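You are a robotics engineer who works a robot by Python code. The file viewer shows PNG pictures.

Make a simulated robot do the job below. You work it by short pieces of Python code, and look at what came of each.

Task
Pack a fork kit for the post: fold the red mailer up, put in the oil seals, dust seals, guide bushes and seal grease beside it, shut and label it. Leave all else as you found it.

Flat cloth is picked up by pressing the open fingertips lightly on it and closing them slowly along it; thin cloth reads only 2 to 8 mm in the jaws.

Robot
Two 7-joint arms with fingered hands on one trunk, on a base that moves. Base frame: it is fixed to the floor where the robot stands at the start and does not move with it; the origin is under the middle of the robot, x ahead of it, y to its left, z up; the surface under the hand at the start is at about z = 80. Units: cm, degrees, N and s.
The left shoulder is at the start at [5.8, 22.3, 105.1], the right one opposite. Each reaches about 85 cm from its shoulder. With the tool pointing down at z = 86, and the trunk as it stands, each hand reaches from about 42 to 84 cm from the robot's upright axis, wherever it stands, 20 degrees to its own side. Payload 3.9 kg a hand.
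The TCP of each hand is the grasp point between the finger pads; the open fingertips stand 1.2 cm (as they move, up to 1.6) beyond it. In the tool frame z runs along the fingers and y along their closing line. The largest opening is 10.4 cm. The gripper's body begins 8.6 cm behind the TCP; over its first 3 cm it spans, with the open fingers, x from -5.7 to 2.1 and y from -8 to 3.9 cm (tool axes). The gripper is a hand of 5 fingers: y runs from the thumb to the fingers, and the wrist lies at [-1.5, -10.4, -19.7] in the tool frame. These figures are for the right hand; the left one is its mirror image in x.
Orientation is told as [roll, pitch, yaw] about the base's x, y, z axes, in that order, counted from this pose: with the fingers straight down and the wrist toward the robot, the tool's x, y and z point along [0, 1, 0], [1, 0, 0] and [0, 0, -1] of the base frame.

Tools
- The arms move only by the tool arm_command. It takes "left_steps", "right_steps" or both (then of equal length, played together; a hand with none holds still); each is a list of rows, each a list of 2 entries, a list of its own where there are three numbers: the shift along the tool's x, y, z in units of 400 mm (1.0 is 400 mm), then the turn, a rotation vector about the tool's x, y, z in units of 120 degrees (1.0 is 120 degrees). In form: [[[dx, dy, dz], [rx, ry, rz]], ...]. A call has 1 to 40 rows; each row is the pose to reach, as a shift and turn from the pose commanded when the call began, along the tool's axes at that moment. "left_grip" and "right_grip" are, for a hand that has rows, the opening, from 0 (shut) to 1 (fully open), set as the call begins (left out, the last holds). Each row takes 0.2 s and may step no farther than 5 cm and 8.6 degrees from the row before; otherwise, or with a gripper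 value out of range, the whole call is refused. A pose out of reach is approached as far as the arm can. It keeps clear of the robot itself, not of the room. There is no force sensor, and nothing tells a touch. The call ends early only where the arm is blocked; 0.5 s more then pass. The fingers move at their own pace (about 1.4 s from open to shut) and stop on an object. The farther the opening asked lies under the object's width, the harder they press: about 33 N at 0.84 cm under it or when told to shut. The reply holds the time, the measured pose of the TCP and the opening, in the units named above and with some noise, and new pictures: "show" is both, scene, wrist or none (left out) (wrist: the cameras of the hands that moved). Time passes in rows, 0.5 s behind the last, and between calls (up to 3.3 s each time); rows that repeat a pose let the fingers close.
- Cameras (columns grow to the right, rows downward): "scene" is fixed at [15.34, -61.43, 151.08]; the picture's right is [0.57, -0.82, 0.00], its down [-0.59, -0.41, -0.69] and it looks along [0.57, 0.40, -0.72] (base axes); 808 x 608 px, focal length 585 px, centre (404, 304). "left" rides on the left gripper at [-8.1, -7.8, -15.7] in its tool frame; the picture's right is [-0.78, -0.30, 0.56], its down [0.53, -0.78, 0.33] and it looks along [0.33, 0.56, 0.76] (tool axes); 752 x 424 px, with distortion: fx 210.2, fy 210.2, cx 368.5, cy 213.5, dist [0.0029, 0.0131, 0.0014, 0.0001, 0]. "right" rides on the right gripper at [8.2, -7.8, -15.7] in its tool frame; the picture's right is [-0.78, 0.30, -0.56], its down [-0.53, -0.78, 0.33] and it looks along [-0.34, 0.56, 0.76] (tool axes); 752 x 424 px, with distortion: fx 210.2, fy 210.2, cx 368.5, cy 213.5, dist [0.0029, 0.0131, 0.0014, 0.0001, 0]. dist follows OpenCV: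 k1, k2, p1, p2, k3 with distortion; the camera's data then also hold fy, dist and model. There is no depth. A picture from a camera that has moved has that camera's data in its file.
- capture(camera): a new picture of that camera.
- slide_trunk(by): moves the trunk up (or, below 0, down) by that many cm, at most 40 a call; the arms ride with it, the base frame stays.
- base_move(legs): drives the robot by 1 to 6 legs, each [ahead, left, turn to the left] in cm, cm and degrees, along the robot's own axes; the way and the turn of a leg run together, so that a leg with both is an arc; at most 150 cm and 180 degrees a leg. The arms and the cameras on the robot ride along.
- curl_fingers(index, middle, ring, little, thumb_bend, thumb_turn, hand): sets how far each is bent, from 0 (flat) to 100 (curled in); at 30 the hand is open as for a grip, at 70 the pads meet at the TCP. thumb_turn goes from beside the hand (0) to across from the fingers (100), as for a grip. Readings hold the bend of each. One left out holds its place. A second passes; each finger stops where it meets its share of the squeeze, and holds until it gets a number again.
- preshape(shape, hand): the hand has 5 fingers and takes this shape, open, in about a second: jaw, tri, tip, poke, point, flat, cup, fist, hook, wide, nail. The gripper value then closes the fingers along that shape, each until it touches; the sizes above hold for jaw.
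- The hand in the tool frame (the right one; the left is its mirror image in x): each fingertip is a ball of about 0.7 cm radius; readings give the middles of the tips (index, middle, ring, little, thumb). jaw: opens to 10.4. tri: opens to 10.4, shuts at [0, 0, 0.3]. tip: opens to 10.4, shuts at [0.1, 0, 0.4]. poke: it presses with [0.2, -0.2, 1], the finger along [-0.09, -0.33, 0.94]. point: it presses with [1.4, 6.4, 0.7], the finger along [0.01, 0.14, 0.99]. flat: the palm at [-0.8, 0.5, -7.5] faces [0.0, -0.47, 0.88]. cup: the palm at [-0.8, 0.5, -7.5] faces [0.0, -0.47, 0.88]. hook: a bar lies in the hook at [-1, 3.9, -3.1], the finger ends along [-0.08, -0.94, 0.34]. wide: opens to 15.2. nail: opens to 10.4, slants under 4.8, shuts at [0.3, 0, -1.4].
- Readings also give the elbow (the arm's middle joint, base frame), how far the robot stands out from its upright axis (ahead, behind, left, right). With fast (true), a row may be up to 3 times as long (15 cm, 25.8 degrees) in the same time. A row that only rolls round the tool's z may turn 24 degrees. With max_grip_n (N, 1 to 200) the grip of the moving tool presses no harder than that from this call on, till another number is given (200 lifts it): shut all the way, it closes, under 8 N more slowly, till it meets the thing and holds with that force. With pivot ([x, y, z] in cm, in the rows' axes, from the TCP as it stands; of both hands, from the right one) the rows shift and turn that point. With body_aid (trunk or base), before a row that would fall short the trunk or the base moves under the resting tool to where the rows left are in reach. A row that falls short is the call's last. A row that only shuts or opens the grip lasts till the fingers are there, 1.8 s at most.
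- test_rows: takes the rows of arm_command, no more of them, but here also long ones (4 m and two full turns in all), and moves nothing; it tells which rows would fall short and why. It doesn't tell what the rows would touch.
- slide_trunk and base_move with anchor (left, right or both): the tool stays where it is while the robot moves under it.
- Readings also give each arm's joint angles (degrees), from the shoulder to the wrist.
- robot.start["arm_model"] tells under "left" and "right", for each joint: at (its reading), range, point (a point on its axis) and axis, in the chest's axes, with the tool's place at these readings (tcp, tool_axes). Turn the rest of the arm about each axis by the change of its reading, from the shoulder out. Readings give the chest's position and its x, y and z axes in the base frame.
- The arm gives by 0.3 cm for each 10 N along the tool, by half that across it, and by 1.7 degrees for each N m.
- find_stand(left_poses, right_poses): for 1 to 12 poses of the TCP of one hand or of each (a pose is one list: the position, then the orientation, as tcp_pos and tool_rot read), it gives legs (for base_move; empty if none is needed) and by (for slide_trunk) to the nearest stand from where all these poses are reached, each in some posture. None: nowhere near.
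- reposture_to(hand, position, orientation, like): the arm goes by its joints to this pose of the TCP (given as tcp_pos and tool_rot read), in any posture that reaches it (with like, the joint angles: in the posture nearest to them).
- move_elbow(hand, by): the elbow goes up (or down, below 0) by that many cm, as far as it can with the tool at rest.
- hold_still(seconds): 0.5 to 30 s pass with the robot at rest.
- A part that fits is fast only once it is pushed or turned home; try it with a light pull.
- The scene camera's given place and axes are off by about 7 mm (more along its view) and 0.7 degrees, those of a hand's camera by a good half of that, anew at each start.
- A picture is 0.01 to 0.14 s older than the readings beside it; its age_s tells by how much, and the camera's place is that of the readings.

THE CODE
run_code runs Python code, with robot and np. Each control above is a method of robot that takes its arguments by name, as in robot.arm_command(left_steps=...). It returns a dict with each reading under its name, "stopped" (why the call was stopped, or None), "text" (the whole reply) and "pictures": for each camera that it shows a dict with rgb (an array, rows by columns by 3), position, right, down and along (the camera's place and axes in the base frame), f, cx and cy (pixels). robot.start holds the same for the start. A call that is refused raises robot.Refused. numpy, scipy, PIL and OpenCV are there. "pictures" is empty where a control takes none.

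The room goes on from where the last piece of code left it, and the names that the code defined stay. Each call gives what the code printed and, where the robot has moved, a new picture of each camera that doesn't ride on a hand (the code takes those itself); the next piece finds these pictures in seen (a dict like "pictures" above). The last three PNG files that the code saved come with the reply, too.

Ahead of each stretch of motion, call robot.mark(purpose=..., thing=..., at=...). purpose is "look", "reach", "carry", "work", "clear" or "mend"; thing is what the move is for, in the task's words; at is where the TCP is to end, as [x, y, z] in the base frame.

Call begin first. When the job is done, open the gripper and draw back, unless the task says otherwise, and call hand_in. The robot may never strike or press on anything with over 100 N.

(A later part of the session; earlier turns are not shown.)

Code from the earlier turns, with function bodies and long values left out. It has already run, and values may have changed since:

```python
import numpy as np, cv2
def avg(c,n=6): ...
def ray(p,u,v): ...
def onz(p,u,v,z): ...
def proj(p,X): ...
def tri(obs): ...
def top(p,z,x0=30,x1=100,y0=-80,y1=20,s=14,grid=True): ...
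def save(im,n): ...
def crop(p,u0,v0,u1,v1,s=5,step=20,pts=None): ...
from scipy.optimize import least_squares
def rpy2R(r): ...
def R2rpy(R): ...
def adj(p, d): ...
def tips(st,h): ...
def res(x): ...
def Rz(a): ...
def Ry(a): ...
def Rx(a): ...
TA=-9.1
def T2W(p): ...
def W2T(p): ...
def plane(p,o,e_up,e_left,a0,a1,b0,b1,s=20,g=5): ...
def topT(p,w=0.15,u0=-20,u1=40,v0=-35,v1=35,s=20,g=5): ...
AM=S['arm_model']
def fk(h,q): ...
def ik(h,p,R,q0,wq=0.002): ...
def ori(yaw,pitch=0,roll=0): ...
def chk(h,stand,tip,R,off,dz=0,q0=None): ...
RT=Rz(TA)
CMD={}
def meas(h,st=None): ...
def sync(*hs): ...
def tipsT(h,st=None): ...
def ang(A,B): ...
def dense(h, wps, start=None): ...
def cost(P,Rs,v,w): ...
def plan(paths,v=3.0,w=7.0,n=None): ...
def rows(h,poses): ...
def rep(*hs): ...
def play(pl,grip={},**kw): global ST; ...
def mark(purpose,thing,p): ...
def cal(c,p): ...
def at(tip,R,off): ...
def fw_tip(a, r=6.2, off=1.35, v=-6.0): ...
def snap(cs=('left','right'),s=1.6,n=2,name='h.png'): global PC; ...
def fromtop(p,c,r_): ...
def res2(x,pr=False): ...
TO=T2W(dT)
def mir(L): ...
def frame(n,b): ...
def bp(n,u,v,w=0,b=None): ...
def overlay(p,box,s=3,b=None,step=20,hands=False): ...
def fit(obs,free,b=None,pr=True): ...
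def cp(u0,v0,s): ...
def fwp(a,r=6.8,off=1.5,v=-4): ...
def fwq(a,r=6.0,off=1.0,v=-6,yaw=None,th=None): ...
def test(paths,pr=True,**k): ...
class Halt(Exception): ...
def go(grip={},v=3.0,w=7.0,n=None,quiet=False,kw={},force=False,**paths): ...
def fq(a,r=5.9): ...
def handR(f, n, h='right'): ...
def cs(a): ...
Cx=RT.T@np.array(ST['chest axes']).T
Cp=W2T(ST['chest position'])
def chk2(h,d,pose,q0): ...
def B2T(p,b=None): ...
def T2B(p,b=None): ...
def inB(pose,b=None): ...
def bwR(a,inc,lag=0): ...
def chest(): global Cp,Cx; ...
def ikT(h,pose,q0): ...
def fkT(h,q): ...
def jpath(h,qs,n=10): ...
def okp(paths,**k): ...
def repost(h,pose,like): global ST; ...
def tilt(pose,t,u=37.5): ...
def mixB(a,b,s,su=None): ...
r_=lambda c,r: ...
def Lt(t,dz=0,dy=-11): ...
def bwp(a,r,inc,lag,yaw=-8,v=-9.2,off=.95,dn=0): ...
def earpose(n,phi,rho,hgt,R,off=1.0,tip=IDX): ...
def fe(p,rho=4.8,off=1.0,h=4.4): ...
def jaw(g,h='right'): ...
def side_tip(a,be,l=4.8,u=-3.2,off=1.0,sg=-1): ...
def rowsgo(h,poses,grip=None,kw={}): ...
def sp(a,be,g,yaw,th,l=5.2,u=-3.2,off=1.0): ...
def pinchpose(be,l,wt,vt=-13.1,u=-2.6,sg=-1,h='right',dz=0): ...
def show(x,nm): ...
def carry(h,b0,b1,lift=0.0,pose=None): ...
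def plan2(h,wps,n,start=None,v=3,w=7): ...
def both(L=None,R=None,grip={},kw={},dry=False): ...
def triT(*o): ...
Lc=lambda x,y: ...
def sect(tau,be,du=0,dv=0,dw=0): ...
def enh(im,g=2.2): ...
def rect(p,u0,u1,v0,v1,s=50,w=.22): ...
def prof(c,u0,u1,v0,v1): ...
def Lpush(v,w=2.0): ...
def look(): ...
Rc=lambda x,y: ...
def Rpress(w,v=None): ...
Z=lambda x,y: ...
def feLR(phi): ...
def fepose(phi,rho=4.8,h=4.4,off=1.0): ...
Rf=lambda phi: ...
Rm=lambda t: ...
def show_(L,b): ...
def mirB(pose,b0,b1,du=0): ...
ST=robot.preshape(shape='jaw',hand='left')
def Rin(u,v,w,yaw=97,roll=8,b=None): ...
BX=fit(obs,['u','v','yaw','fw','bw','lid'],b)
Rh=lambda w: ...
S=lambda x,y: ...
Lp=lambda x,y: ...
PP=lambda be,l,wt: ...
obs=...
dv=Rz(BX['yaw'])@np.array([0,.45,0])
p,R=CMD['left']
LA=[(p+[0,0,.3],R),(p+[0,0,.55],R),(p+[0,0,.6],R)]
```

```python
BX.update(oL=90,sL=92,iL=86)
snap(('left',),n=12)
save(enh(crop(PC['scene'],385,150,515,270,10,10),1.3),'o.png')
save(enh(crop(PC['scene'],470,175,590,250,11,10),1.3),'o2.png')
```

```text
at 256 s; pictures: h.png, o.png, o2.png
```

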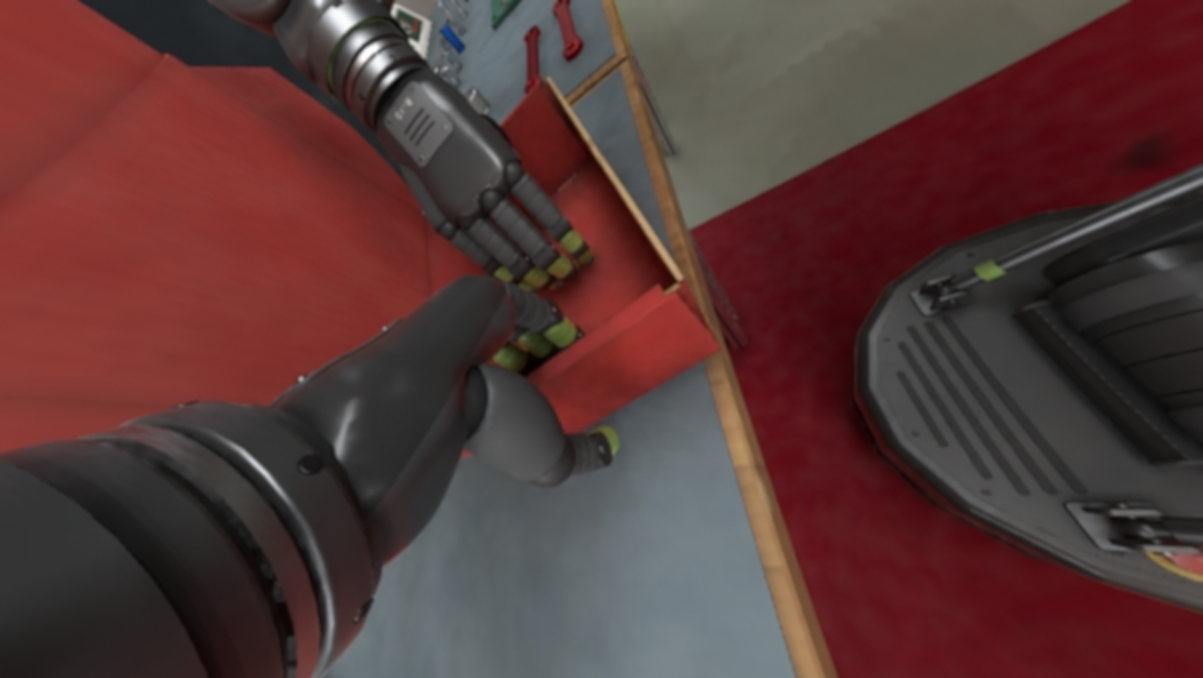

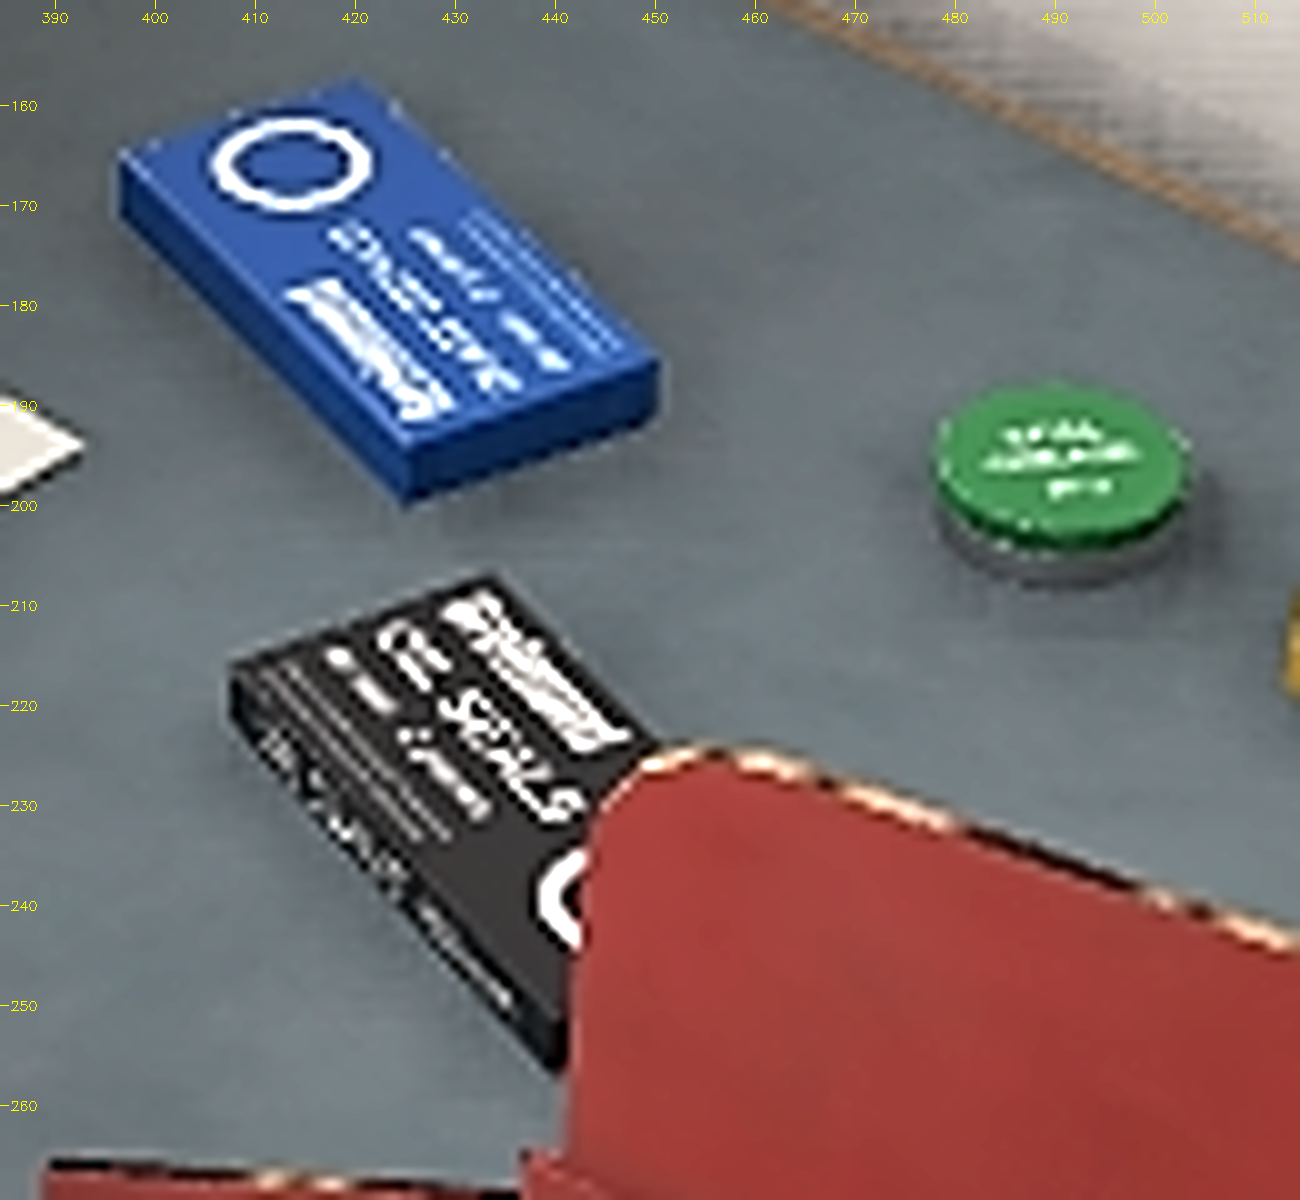

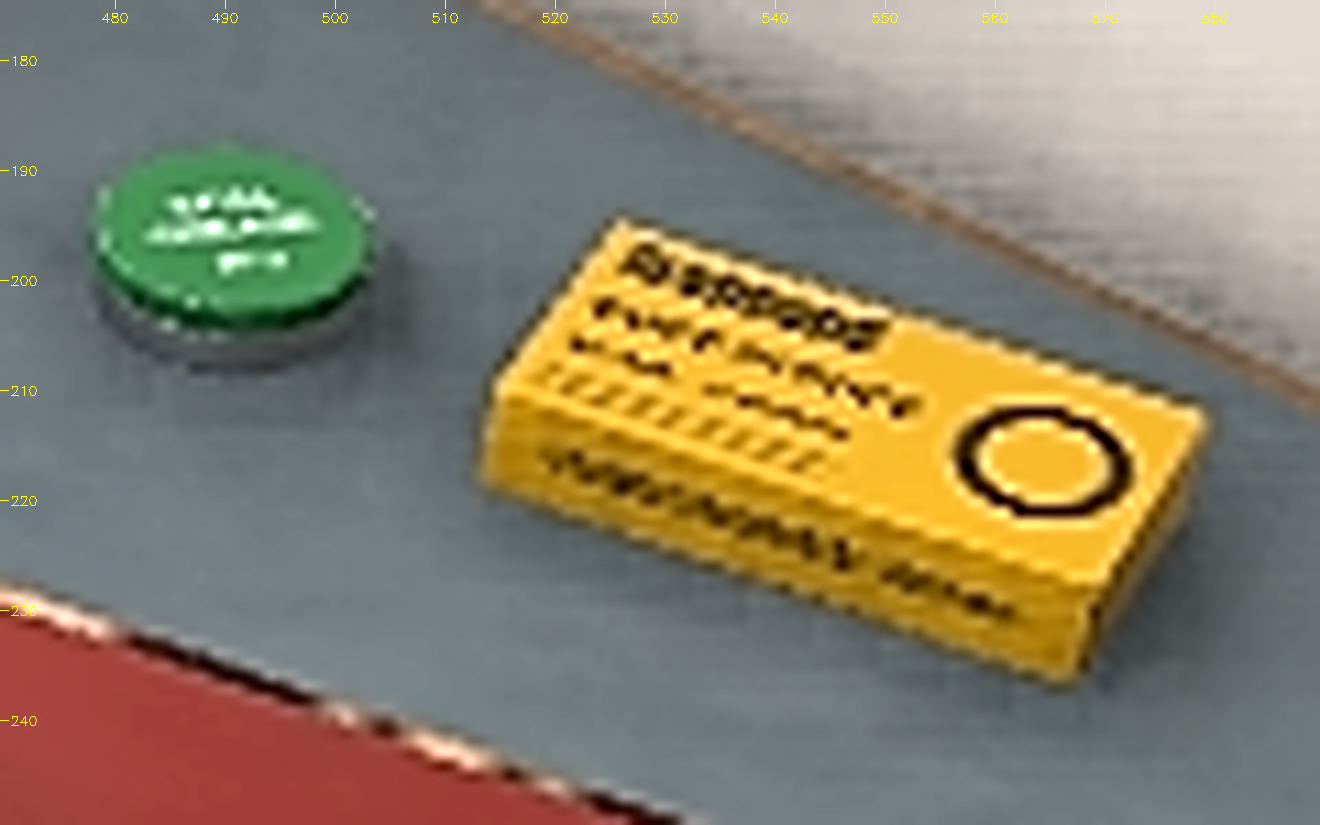

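```python
def ipt(x,a,b_,c): # x=(u,v,yaw,W(along u),L(along v),H)
    return np.array([x[0],x[1],0])+Rz(x[2])@np.array([a*x[3]/2,b_*x[4]/2,c*x[5]])
def fit_item(obs,x0,free=range(6)):
    free=list(free)
    def f(y):
        x=np.array(x0,float);x[free]=y
        return np.concatenate([proj(PC[c],T2W(ipt(x,*k)))-np.array(uv) for c,k,uv in obs])
    s=least_squares(f,np.array(x0,float)[free]);x=np.array(x0,float);x[free]=s.x;print(x.round(2),'res',s.fun.round(1));return x
A=lambda x,y:(385+x/10-.5,150+y/10-.5);Bq=lambda x,y:(470+x/11-.5,175+y/11-.5)
IT={}
IT['blue']=fit_item([('scene',(-1,1,1),A(118,153)),('scene',(1,1,1),A(362,76)),('scene',(1,-1,1),A(662,360)),('scene',(-1,-1,1),A(410,445)),('scene',(-1,1,0),A(118,215)),('scene',(-1,-1,0),A(410,507)),('scene',(1,-1,0),A(658,422))],[42,42,-15,6,11,2])
IT['black']=fit_item([('scene',(-1,1,1),A(228,665)),('scene',(1,1,1),A(493,570)),('scene',(-1,1,0),A(228,718)),('scene',(-1,-1,1),A(556,1020)),('scene',(-1,-1,0),A(553,1075))],[30,26,-15,6,11,2])
IT['yellow']=fit_item([('scene',(-1,1,1),Bq(492,383)),('scene',(1,1,1),Bq(617,216)),('scene',(1,-1,1),Bq(1215,412)),('scene',(-1,-1,1),Bq(1095,592)),('scene',(-1,1,0),Bq(478,482)),('scene',(-1,-1,0),Bq(1072,690))],[47,13,10,6,11,2.6])
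for H in [1.4,1.7,2.0]:
    P=np.array([W2T(onz(PC['scene'],*uv,TO[2]+H)) for uv in [A(933,460),A(1190,462),A(1060,382),A(1063,537)]])
    bot=W2T(onz(PC['scene'],*A(1056,587),TO[2]))
    print(H,P.mean(0).round(2),np.linalg.norm(P[0]-P[1]).round(2),np.linalg.norm(P[2]-P[3]).round(2),'bottom near',np.linalg.norm((bot-P.mean(0))[:2]).round(2))
print('back edge',W2T(onz(PC['scene'],*A(1300,262),TO[2])),W2T(onz(PC['scene'],*A(780,10),TO[2])))
print('card foot',W2T(onz(PC['scene'],*A(85,445),TO[2])),W2T(onz(PC['scene'],321,236,TO[2])))
save(topT(PC['scene'],0.1,-20,60,-35,70,12,5),'o.png')
```

```text
[ 40.89  39.55 -16.94   5.97  12.02   1.53] res [ 0.  -0.  -0.1  0.1  0.1 -0.1  0.   0.   0.1 -0.1 -0.2  0.1  0.  -0. ]
[ 29.95  26.09 -16.94   5.97  11.89   1.31] res [-0.  -0.1  0.   0.1 -0.   0.   0.   0.   0.  -0. ]
[47.64 13.65 12.4   5.73 11.05  2.15] res [-0.1  0.   0.3  0.1 -0.2  0.   0.2 -0.1 -0.3 -0.  -0.  -0. ]
1.4 [45.   25.05  1.4 ] 5.12 5.23 bottom near 2.32
1.7 [44.65 24.82  1.7 ] 5.1 5.21 bottom near 1.9
2.0 [44.29 24.58  2.  ] 5.07 5.18 bottom near 1.47
back edge [55.74 26.81  0.  ] [55.78 41.09  0.  ]
card foot [33.32 40.88  0.  ] [14.42 41.38  0.  ]
at 256 s; pictures: o.png
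```

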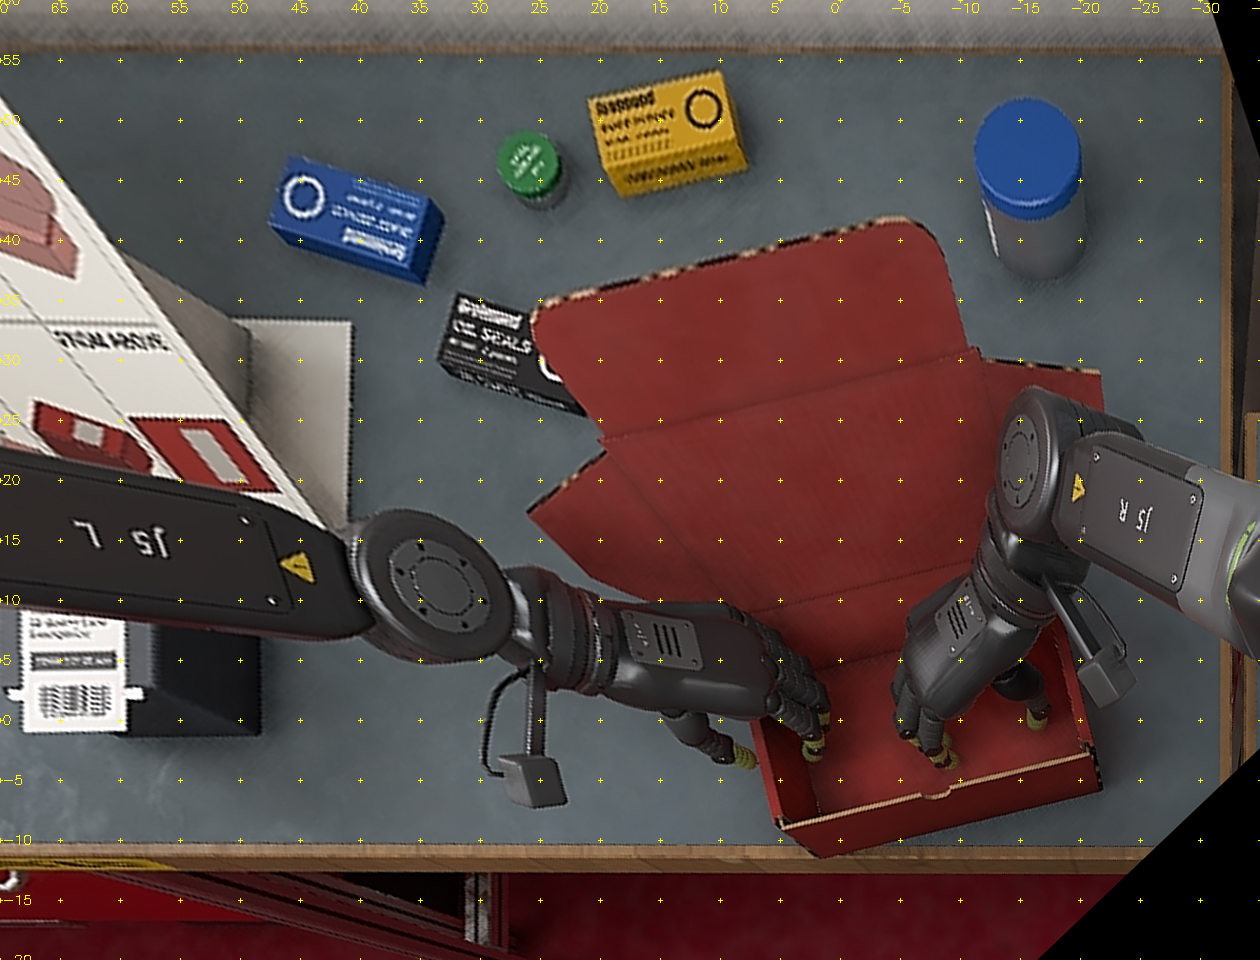

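```python
IT['tin']=np.array([45.1,25.1,0,5.1,5.1,1.3])
def poseW(P): return [float(x) for x in T2W(P[0])]+[float(x) for x in R2rpy(RT@P[1])]
G={'black':(np.array([29.7,25.1,1.2]),ori(-17,-4)),'blue':(np.array([40.0,36.7,1.2]),ori(-12,-4,5)),'yellow':(np.array([47.8,12.7,1.4]),ori(12,-6)),'tin':(np.array([45.1,25.1,1.2]),ori(0,-4))}
for k in list(G)+['all']:
    r=robot.find_stand(left_poses=[poseW(G[k])] if k!='all' else [poseW(x) for x in G.values()])
    print(k,r['text'].split('\n')[0])
print(robot.start['text'])
def onv(p,uv,v):
    o=W2T(p['position']);d=RT.T@ray(p,*uv);return o+d*(v-o[1])/d[1]
print('card top right',onv(PC['scene'],(374,75),41.4))
save(np.hstack([topT(PC['left'],-TO[2]+20,-90,10,-50,50,7,10),topT(PC['right'],-TO[2]+20,-90,10,-50,50,7,10)]),'o.png')
```

```text
black legs: [[15.0, 0.0, 0.0]]
blue legs: [[30.0, 7.5, 0.0]]
yellow legs: [[30.0, 0.0, 0.0], [0.0, 0.0, -15.0]]
tin legs: [[22.5, 0.0, 0.0], [0.0, 0.0, -15.0]]
all legs: [[30.0, 0.0, 0.0], [0.0, 0.0, -15.0]]
clock: 0.0
left_tcp_pos: [49.33, -10.15, 100.03]
left_tool_rot: [0.1, 0.2, 0.1]
left_opening: 10.36
left_shape: jaw
left_bend: [30.0, 30.0, 30.0, 30.0, 30.0, 97.0]
left_fingertips: [[-0.64, 5.8, 0.31], [1.09, 5.89, 0.42], [2.83, 5.98, 0.02], [4.3, 5.64, -1.9], [-0.04, -5.89, 0.19]]
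left_joint angles: [96.9, -4.4, -60.5, 90.3, 45.6, -115.1, 73.4]
left_elbow: [38.39, 18.24, 104.41]
right_tcp_pos: [41.75, -44.69, 92.32]
right_tool_rot: [0.1, 0.1, 0.2]
right_opening: 10.37
right_shape: jaw
right_bend: [30.0, 30.0, 30.0, 30.0, 30.0, 97.0]
right_fingertips: [[0.54, 5.75, 0.35], [-1.02, 5.93, 0.38], [-2.84, 5.97, -0.05], [-4.3, 5.72, -1.83], [-0.02, -5.87, 0.2]]
right_joint angles: [30.6, 117.5, -26.9, 119.2, 97.0, -39.8, 23.0]
right_elbow: [2.21, -51.93, 119.21]
trunk travel left (down, up): [-17.5, 21.6]
robot x, y, heading: [-0.12, -0.06, -0.1]
stands out: [57.0, 42.4, 28.0, 59.3]
chest position: [1.96, -0.39, 106.11]
chest axes: [[0.9858, 0.0004, -0.1677], [0.0, 1.0, 0.0025], [0.1677, -0.0025, 0.9858]]
card top right [29.73 41.4  25.95]
at 256 s; pictures: scene, o.png
```

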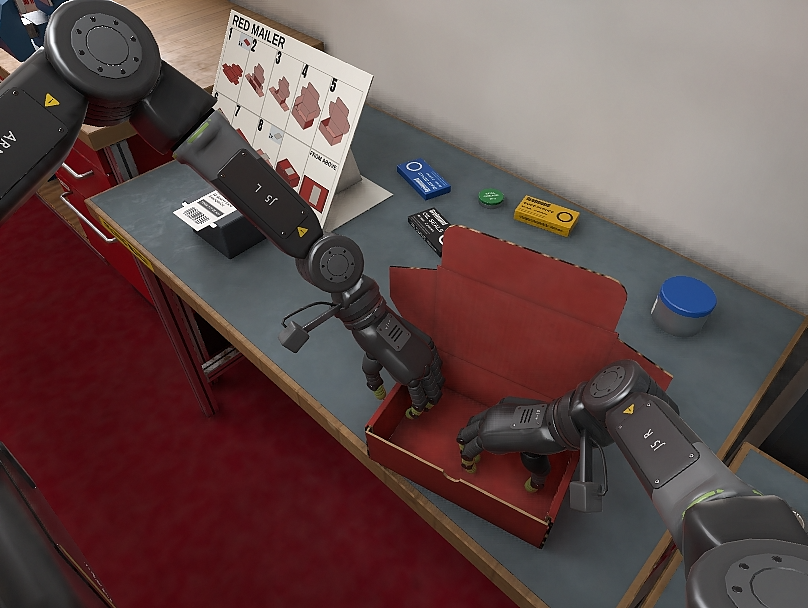

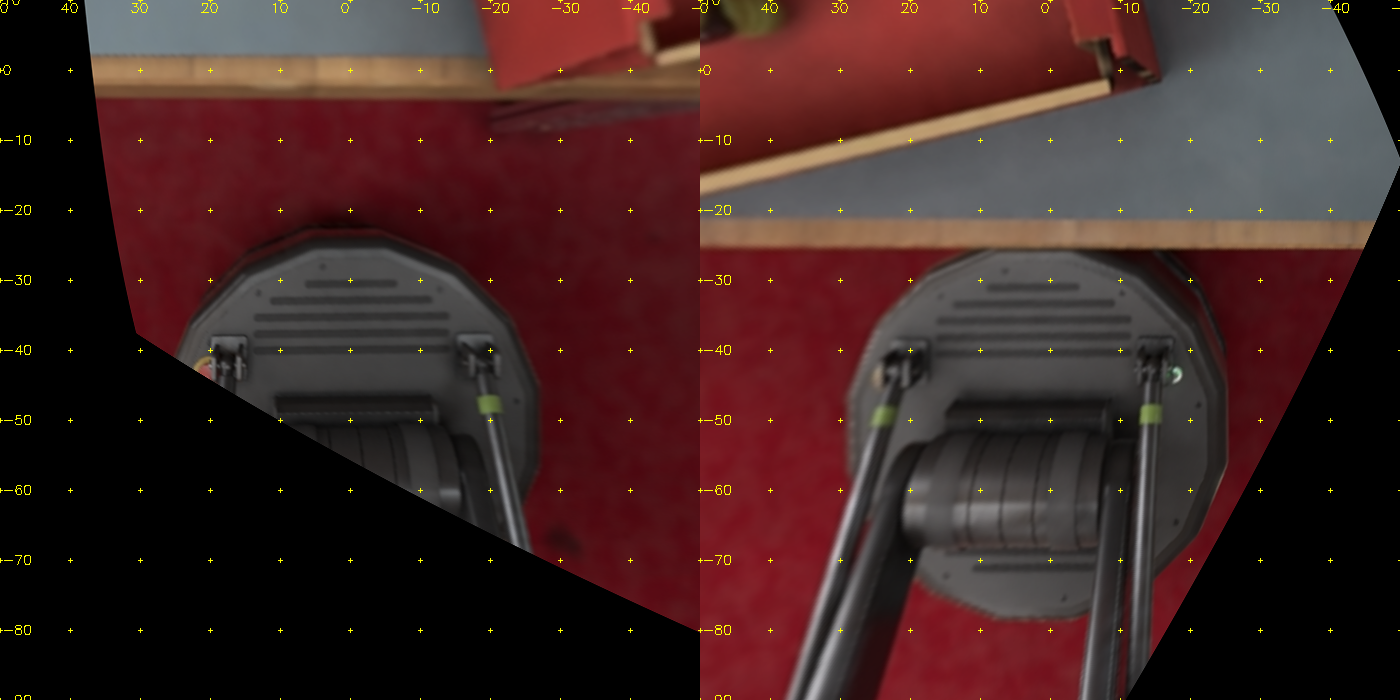

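```python
p,R=CMD['right']
Rw=[(p+[0,0,6],R),(p+[-.5,-1,11.5],ori(104,0,3)),(np.array([-6,-22,16.]),ori(70,-5,35)),(np.array([-13,-29,18.]),ori(15,0,80))]
RA=plan2('right',Rw,22)
pl,Rl=CMD['left'];l0=(pl+Rz(BX['yaw'])@np.array([0,-.35,.05]),Rl)
BN=dict(BX);BN.update(u=5.3,v=-6,yaw=4)
l1=carry('left',BX,BN,pose=l0)
LA=[l0]*10+plan2('left',[l1],9,start=l0)
both(LA,RA,dry=True)
mark('carry','red mailer',l1[0])
both(LA,RA,grip={'left':0.0},kw=dict(max_grip_n=25))
snap()
BN['yaw']=0
save(overlay(PC['scene'],(340,160,740,520),3,BN),'o.png')
```

```text
22 rows ok
left tcp [4.14 5.64 3.78] rpy [ -0.1   1.1 -86.2] err [-0.06  0.11 -0.05] 0.2 open 0.31 q [ 100   18 -131   70  -25   38  106] elbow [-16.  32.  39.]
right tcp [-13.28 -28.89  17.91] rpy [79.9 -0.1 14.7] err [-0.28  0.11 -0.09] 0.3 open 6.46 q [  98   89 -126  100    6   55  142] elbow [-44. -55.  35.]
at 262 s; pictures: scene, h.png, o.png
```

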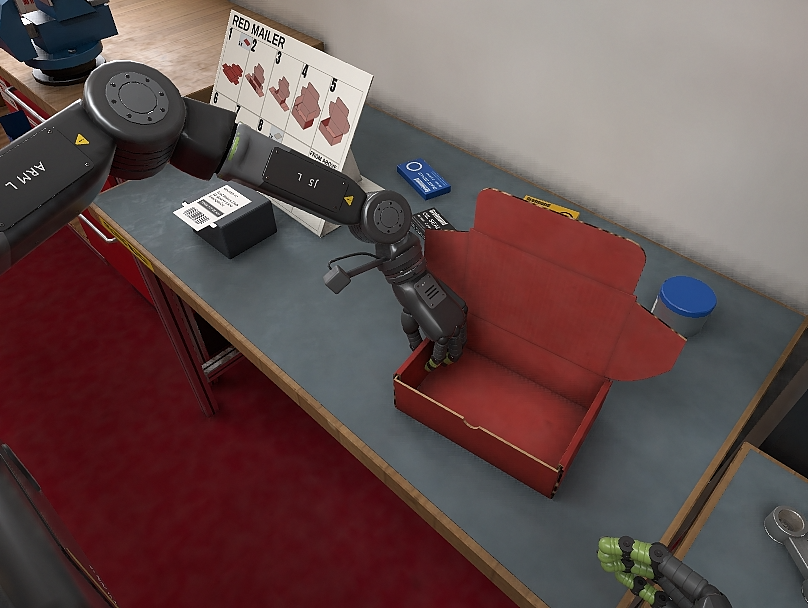

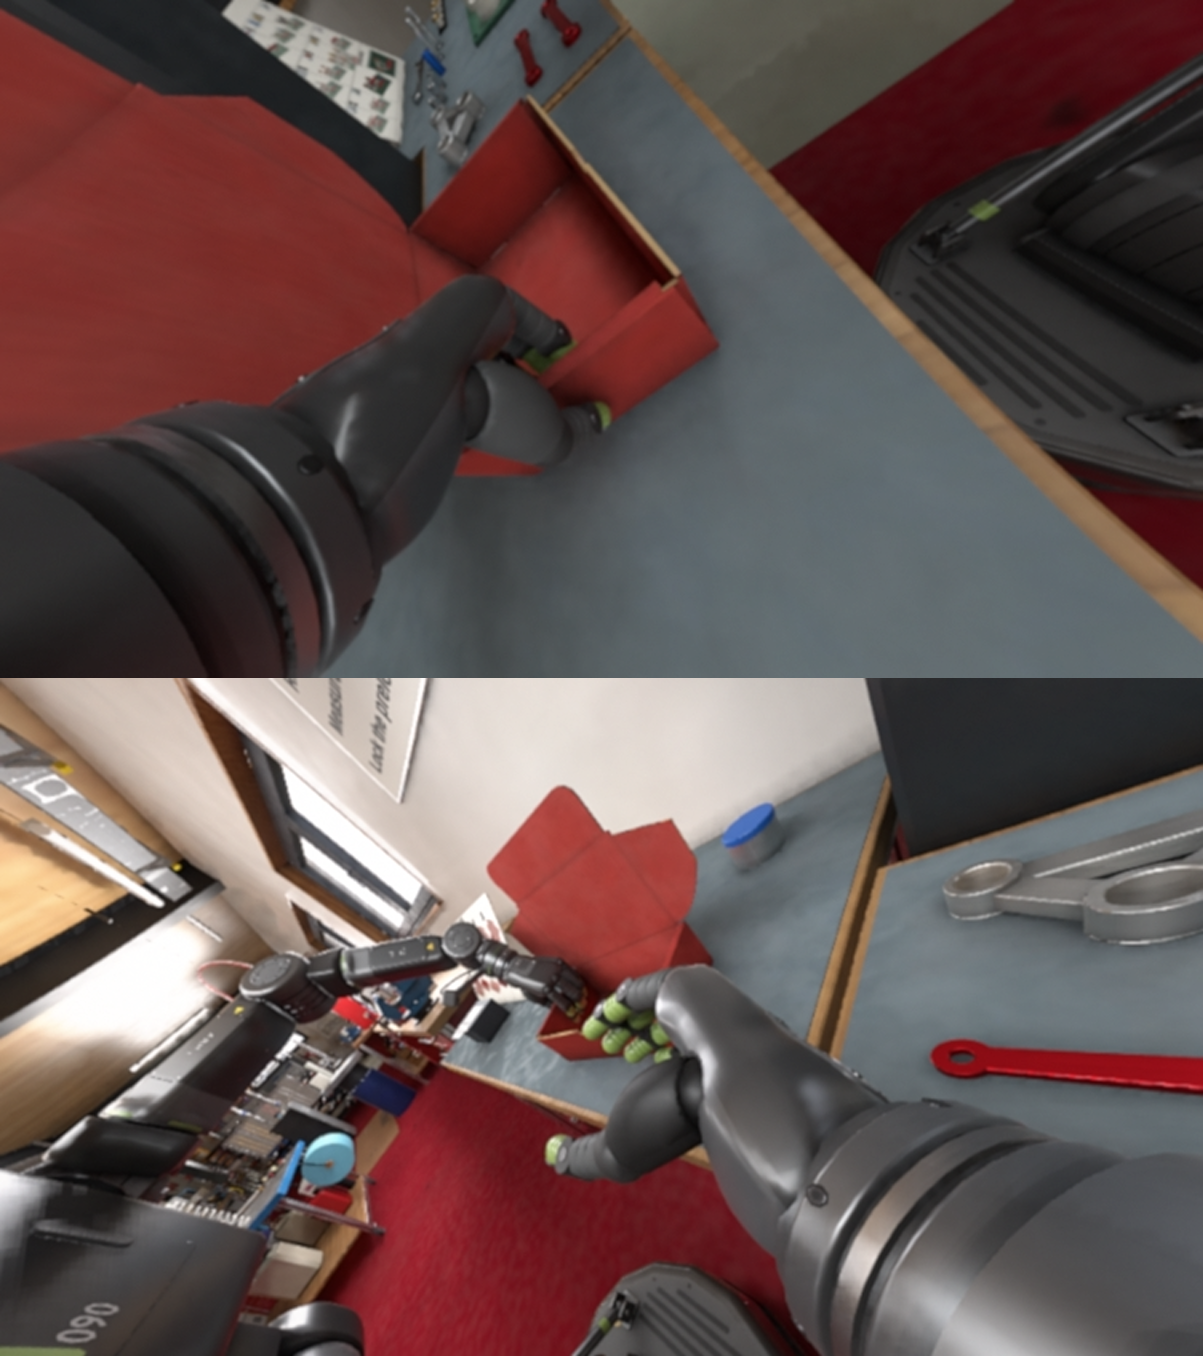

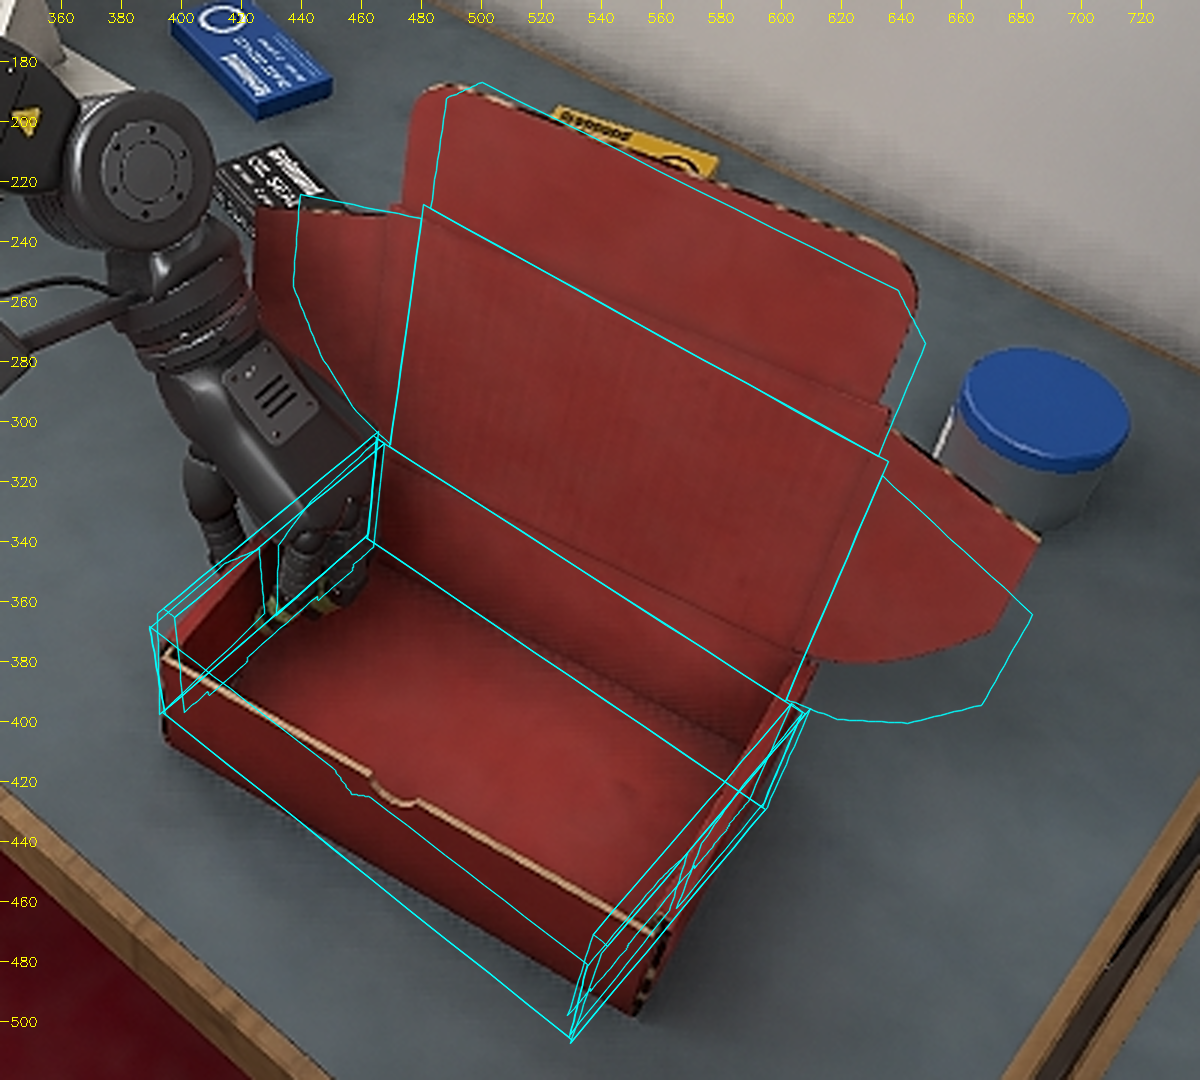

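```python
S=lambda x,y:(340+x/3-.5,160+y/3-.5)
obs=[('scene','fw',-15.42,11.6,S(166,657)),('scene','fw',-15.42,-11.6,S(655,935)),('scene','oR',-7.85,-11.95,S(636,1016)),('scene','oL',-7.85,11.95,S(166,742)),('scene','wiL',27.25,17.75,S(256,209)),('scene','lid',30.35,10.95,S(391,203)),('scene','lid',30.35,-10.95,S(889,407)),('scene','wiR',27.25,-17.75,S(1040,541))]
BX=fit(obs,['u','v','yaw','fw','bw','lid'],BN)
p,R=CMD['left']
Lw=[(p+[0,0,1.0],R),(p+[-.2,.3,7.2],R),(np.array([1.5,17,12.5]),ori(-62)),(np.array([0.5,32,12.]),ori(-3,-4))]
LA=[(p,R)]+plan2('left',Lw,16)
both(LA,dry=True)
mark('reach','oil seals',[28,25,10])
both(LA,grip={'left':.45},kw=dict(max_grip_n=200))
snap(('left',))
```

```text
{'u': 6.2, 'v': -6.1, 'yaw': 9.2, 'fw': 84.0, 'bw': 96.5, 'lid': -11.3} res [-0.2  0.7 -0.2 -1.  -0.9 -0.5  0.8  0.9 -0.3 -0.6  0.5  0.4  0.4  0.3  0.   0. ]
17 rows ok
left tcp [ 0.59 32.1  12.18] rpy [ 0.2 -4.  -3.4] err [0.09 0.1  0.18] 0.4 open 4.63 q [  28   14   11  113 -161  100  173] elbow [-32.  31.   9.]
at 270 s; pictures: scene, h.png
```

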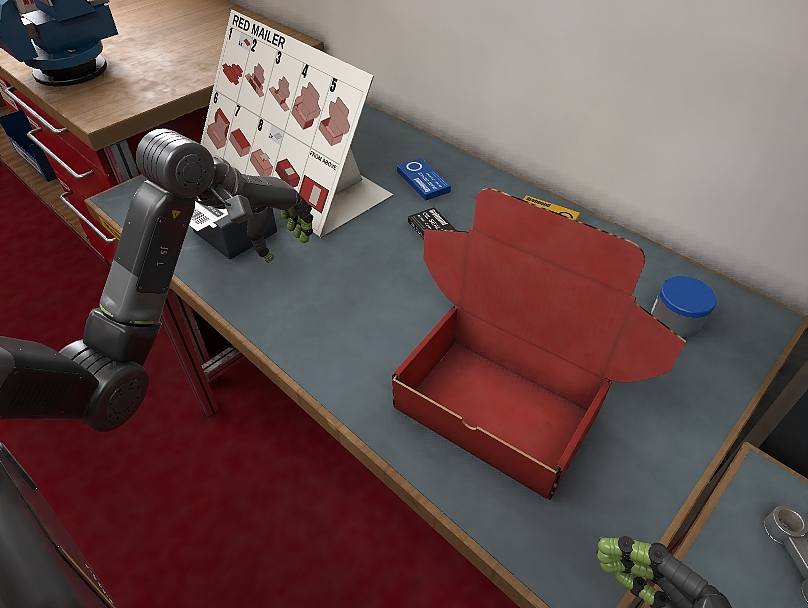

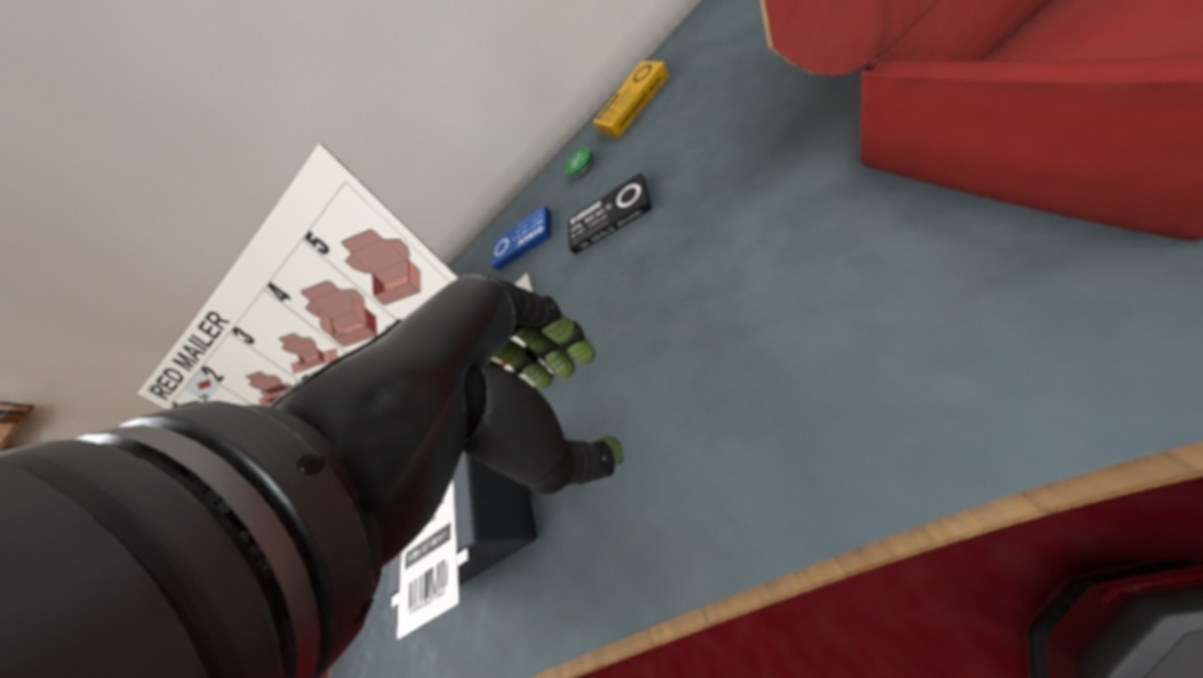

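```python
PC0=dict(PC)
chest();Cx0,Cp0=Cx.copy(),Cp.copy()
def baseT():
    x,y,hd=ST['robot x, y, heading'];p=W2T([x,y,TO[2]]);return np.array([p[0],p[1],hd-TA])
def chest_at(st):
    chest();b0=baseT();Q=Rz(st[2]-b0[2]);return Q@Cx,np.array([st[0],st[1],0])+Q@(Cp-[b0[0],b0[1],0])
def sols(h,pose,C,N=40,seed=0):
    rng=np.random.default_rng(seed);lo,hi=np.array(AM[h]['range']).T;out=[]
    for i in range(N):
        q0=lo+(hi-lo)*rng.uniform(.1,.9,7)
        q,e=ik(h,C[0].T@(pose[0]-C[1]),C[0].T@pose[1],q0,wq=1e-4)
        if e<.1:
            pts=fk(h,q)[2]@C[0].T+C[1];out.append((q,pts[3],np.minimum(q-lo,hi-q).min()))
    return out
def swiv(h,pose,C,q0,dq=(-40,-20,0,20,40)):
    pass
STN=(-30,6,-15);C=chest_at(STN)
print('shoulder',fk('left',ST['left_joint angles'])[2][1]@C[0].T+C[1])
place=inB((np.array([0,-4.3,1.6]),ori(-90)))
for nm,P in list(G.items())+[('place',place),('over',(place[0]+[0,4,11],place[1])),('mid',(np.array([8,24,13.]),ori(-45)))]:
    print(nm)
    s=sols('left',P,C,30)
    for q,el,m in sorted(s,key=lambda x:(x[0][5]>0,x[1][2]))[::max(1,len(s)//8)]: print('  ',q.round().astype(int),el.round(0),round(m))
```

```text
shoulder [-21.88  27.06  36.42]
black
   [ 20  24   2  99  25 -75   0] [-8. 37.  8.] 40
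   [ 43 -22  54  99 -11 -82 -56] [-4. 11. 14.] 1
   [ 43  61 -55  99  41 -50  40] [-3. 51. 24.] 45
   [  81   64 -105   99   41  -38   61] [ 1. 51. 33.] 42
   [-66 132  25  99  23 -23 105] [ 5. 45. 43.] 0
   [  22   10   15   99 -164   81  165] [-8. 30.  7.] 0
   [  20   16    9   99 -160   78  172] [-8. 33.  7.] 0
   [  44   61  -55   99 -139   50 -139] [-3. 51. 24.] 25
   [110  -8 147  99 138  45  53] [ 8. 16. 44.] 0
blue
   [ 36  29   5  69  26 -65 -14] [-1. 38. 14.] 50
   [ 39  45 -23  69  42 -55   3] [-1. 45. 18.] 60
   [ 60  59 -69  69  59 -40  20] [ 1. 49. 27.] 67
   [  93   56 -125   69   72  -22   36] [ 4. 48. 36.] 22
   [  37   22   15   69 -161   68  159] [-1. 35. 13.] 3
   [  42   50  -33   69 -133   51 -172] [-1. 47. 21.] 0
   [ 82  -5 105  69 137  55  95] [ 9. 18. 30.] 18
   [ 87  -4 113  69 133  51  90] [10. 19. 32.] 19
   [104  11 147  69 114  31  70] [11. 26. 41.] 0
yellow
   [ 61   3 -11  33 -14 -55  38] [ 6. 21. 21.] 26
   [ 62  -7  24  33 -42 -50  26] [ 5. 17. 22.] 16
   [ 65 -11  41  33 -55 -47  22] [ 5. 15. 23.] 12
   [ 68  13 -53  33  18 -55  53] [ 8. 25. 24.] 31
   [ 73  15 -74  33  33 -52  60] [ 9. 26. 26.] 31
   [ 78  16 -93  33  48 -49  65] [10. 26. 28.] 31
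   [  84   14 -116   33   66  -43   70] [10. 25. 31.] 31
   [  64  -10   35   33  129   48 -157] [ 5. 15. 22.] 13
   [  74   15  -80   33 -142   51 -118] [ 9. 26. 27.] 22
   [  80   15 -102   33 -126   47 -113] [10. 26. 29.] 31
   [  85   14 -120   33 -111   42 -109] [10. 25. 31.] 27
tin
   [ 49   7  17  56  -5 -62  -4] [ 3. 25. 16.] 30
   [ 49  21 -12  56  15 -60  14] [ 4. 32. 17.] 44
   [ 56  34 -44  56  33 -54  31] [ 5. 38. 21.] 54
   [ 63  38 -61  56  42 -50  38] [ 6. 39. 24.] 54
   [ 65  39 -67  56  44 -48  40] [ 6. 39. 25.] 54
   [  86   39 -113   56   65  -34   56] [ 9. 39. 33.] 34
   [  88   38 -118   56   67  -32   57] [ 9. 38. 33.] 29
   [  54   32  -37   56 -150   56 -153] [ 5. 37. 20.] 14
   [  68   40  -73   56 -133   46 -137] [ 7. 40. 26.] 31
   [ 88 -10 117  56 114  32 125] [ 8. 15. 33.] 13
   [ 92  -8 127  56 108  28 122] [ 9. 16. 35.] 15
   [ 99   0 147  56  94  17 117] [10. 19. 38.] 0
place
   [ 31   6 -43 104  35 -83 -13] [-5. 25.  8.] 29
   [ 35  10 -49 104  39 -79  -8] [-3. 27. 10.] 33
   [ 47  18 -64 104  46 -69   4] [ 2. 29. 14.] 40
   [ 102   11 -131  104   49  -21   59] [10. 23. 41.] 16
   [ 111    1 -143  104   17  -12  102] [ 8. 18. 45.] 4
   [  25   -1  -35  104 -151   88  158] [-9. 22.  7.] 13
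   [  35   10  -48  104 -141   79  172] [-3. 26. 10.] 0
   [  60   22  -79  104 -128   59 -166] [ 6. 30. 20.] 6
   [  69   23  -90  104 -125   51 -159] [ 8. 30. 24.] 13
   [  77   22 -100  104 -124   44 -153] [10. 30. 28.] 19
over
   [ 47  16 -45 116  52 -92   2] [ 2. 28. 14.] 23
   [ 49  17 -47 116  53 -89   4] [ 3. 29. 15.] 26
   [ 58  24 -59 116  59 -80  11] [ 6. 32. 20.] 28
   [ 129   11 -141  116   62   -8   61] [ 5. 25. 54.] 6
   [ 133    5 -146  116   -8   -4  136] [ 4. 22. 57.] 1
   [  30  -10  -22  116 -152  113  157] [-8. 17.  9.] 2
   [  35    1  -30  116 -142  106  168] [-4. 22. 10.] 4
   [  71   29  -74  116 -115   67 -163] [ 9. 34. 26.] 9
   [  79   31  -82  116 -113   61 -159] [ 9. 34. 30.] 13
mid
   [  2  44  15 142  62 -95   4] [-14.  49.  13.] 2
   [ -3  57  13 142  65 -82  10] [-15.  54.  19.] 2
   [ 86  93 -93 142  67 -50  26] [-13.  59.  36.] 2
   [ 129  -20  135  142  -66  -76 -150] [ 1. 11. 54.] 2
   [-19 143 -17 142 -32 -15 147] [-6. 44. 60.] 2
   [  10   23   21  142 -127  115  171] [-13.  39.   7.] 0
   [   9   25   20  142 -126  113  172] [-13.  40.   7.] 0
   [ -11   72   13  142 -113   67 -163] [-14.  57.  27.] 2
   [138 -11 143 142 112  63  24] [ 0. 16. 58.] 2
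at 270 s; pictures: none, as the robot has not moved
```

```python
q0=np.array(ST['left_joint angles'])
tgt=(np.array([0.5,31,12.]),ori(-3,-4))
for like in ([45,40,-35,113,30,-80,10],[60,60,-60,113,50,-65,25],[30,20,0,113,20,-95,0]):
    q1,e=ikT('left',tgt,like);print(q1.round(),round(e,3),'elbow',(fk('left',q1)[2][3]@Cx.T+Cp).round())
    for t in np.linspace(0,1,9):
        q=q0+(q1-q0)*t;P,R=fkT('left',q);print('   ',P.round(0),(P+R@np.array([-8.1,-7.8,-15.7])).round(0))
```

```text
[ 31.  48. -18. 114.  40. -82.  27.] 0.0 elbow [-35.  47.  17.]
    [ 1. 32. 12.] [-9. 25. 27.]
    [ 6. 25. 19.] [-12.  24.  28.]
    [ 6. 19. 29.] [-13.  24.  29.]
    [ 5. 18. 38.] [-13.  23.  31.]
    [ 5. 22. 44.] [-11.  22.  34.]
    [ 8. 28. 43.] [-9. 23. 36.]
    [11. 32. 35.] [-6. 24. 35.]
    [10. 33. 23.] [-5. 24. 31.]
    [ 0. 31. 12.] [-9. 23. 27.]
[ 56.  66. -56. 114.  49. -65.  45.] 0.0 elbow [-35.  52.  28.]
    [ 1. 32. 12.] [-9. 25. 27.]
    [ 5. 23. 20.] [-12.  23.  29.]
    [ 4. 14. 29.] [-14.  21.  31.]
    [ 1. 10. 37.] [-14.  20.  32.]
    [ 1. 10. 42.] [-14.  19.  35.]
    [ 5. 14. 42.] [-13.  18.  36.]
    [10. 19. 36.] [-9. 19. 36.]
    [ 9. 25. 24.] [-7. 21. 32.]
    [ 0. 31. 12.] [-9. 23. 27.]
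[ 27.  20.   5. 114.  23. -98.   2.] 0.0 elbow [-32.  34.   9.]
    [ 1. 32. 12.] [-9. 25. 27.]
    [ 6. 26. 20.] [-11.  24.  27.]
    [ 8. 22. 31.] [-11.  24.  28.]
    [ 6. 24. 41.] [-10.  23.  31.]
    [ 6. 32. 46.] [-8. 24. 34.]
    [ 7. 40. 42.] [-5. 26. 36.]
    [ 9. 42. 32.] [-3. 28. 34.]
    [ 8. 38. 20.] [-3. 26. 30.]
    [ 0. 31. 12.] [-9. 23. 27.]
at 270 s; pictures: none, as the robot has not moved
```

```python
mark('reach','oil seals',tgt[0])
q1,e=ikT('left',tgt,[42,57,-36,114,45,-74,35])
try:
    repost('left',tgt,q1)
except robot.Refused as ex: print('refused',ex)
```

```text
stopped None
left tcp [ 0.49 30.88 12.1 ] rpy [ 0.3 -4.2 -3. ] err [0. 0. 0.] 0.0 open 4.62 q [ 39  59 -34 114  45 -72  37] elbow [-35.  50.  23.]
off by [-0.01 -0.12  0.1 ]
at 276 s; pictures: scene
```

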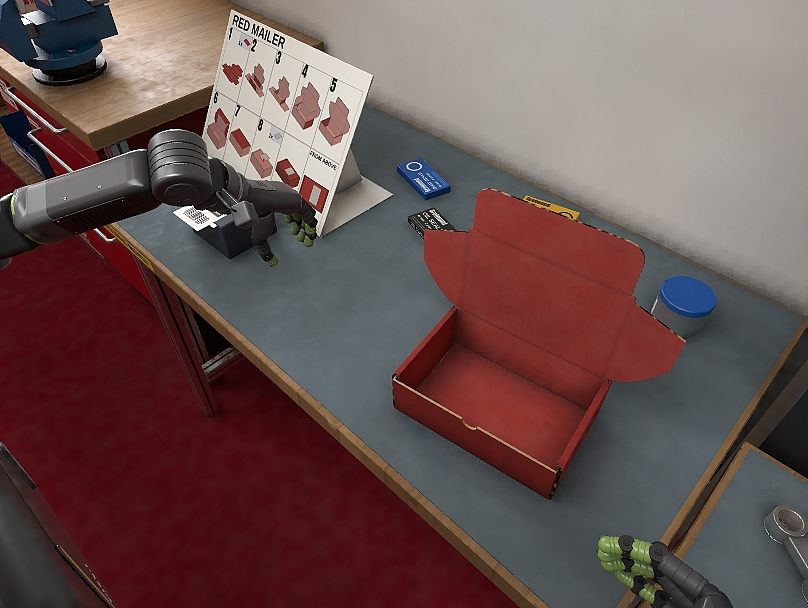

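```python
def leg(to):
    b0=baseT();d=Rz(-b0[2])@np.array([to[0]-b0[0],to[1]-b0[1],0]);th=np.radians(to[2]-b0[2])
    z=complex(d[0],d[1])
    if abs(th)>1e-6: z=z*1j*th/(np.exp(1j*th)-1)
    return [float(z.real),float(z.imag),float(np.degrees(th))]
lg=leg((-30,5,-15));print(baseT(),lg)
mark('reach','oil seals',[27,22,12])
ST=robot.base_move(legs=[lg]);print(ST['stopped'],baseT());sync();rep()
snap()
```

```text
[-49.25   0.32   0.2 ] [18.536366688391464, 7.141990111441491, -15.2]
None [-29.93   5.3  -14.4 ]
left tcp [26.04 21.86 11.98] rpy [  0.   -3.9 -17.9] err [0. 0. 0.] 0.0 open 4.62 q [ 39  59 -34 114  46 -72  37] elbow [-3. 50. 23.]
right tcp [ -2.59 -32.49  18.22] rpy [79.8 -0.1 -0.2] err [0. 0. 0.] 0.0 open 6.46 q [  98   89 -126  100    6   55  142] elbow [-39. -49.  35.]
at 278 s; pictures: scene, h.png
```

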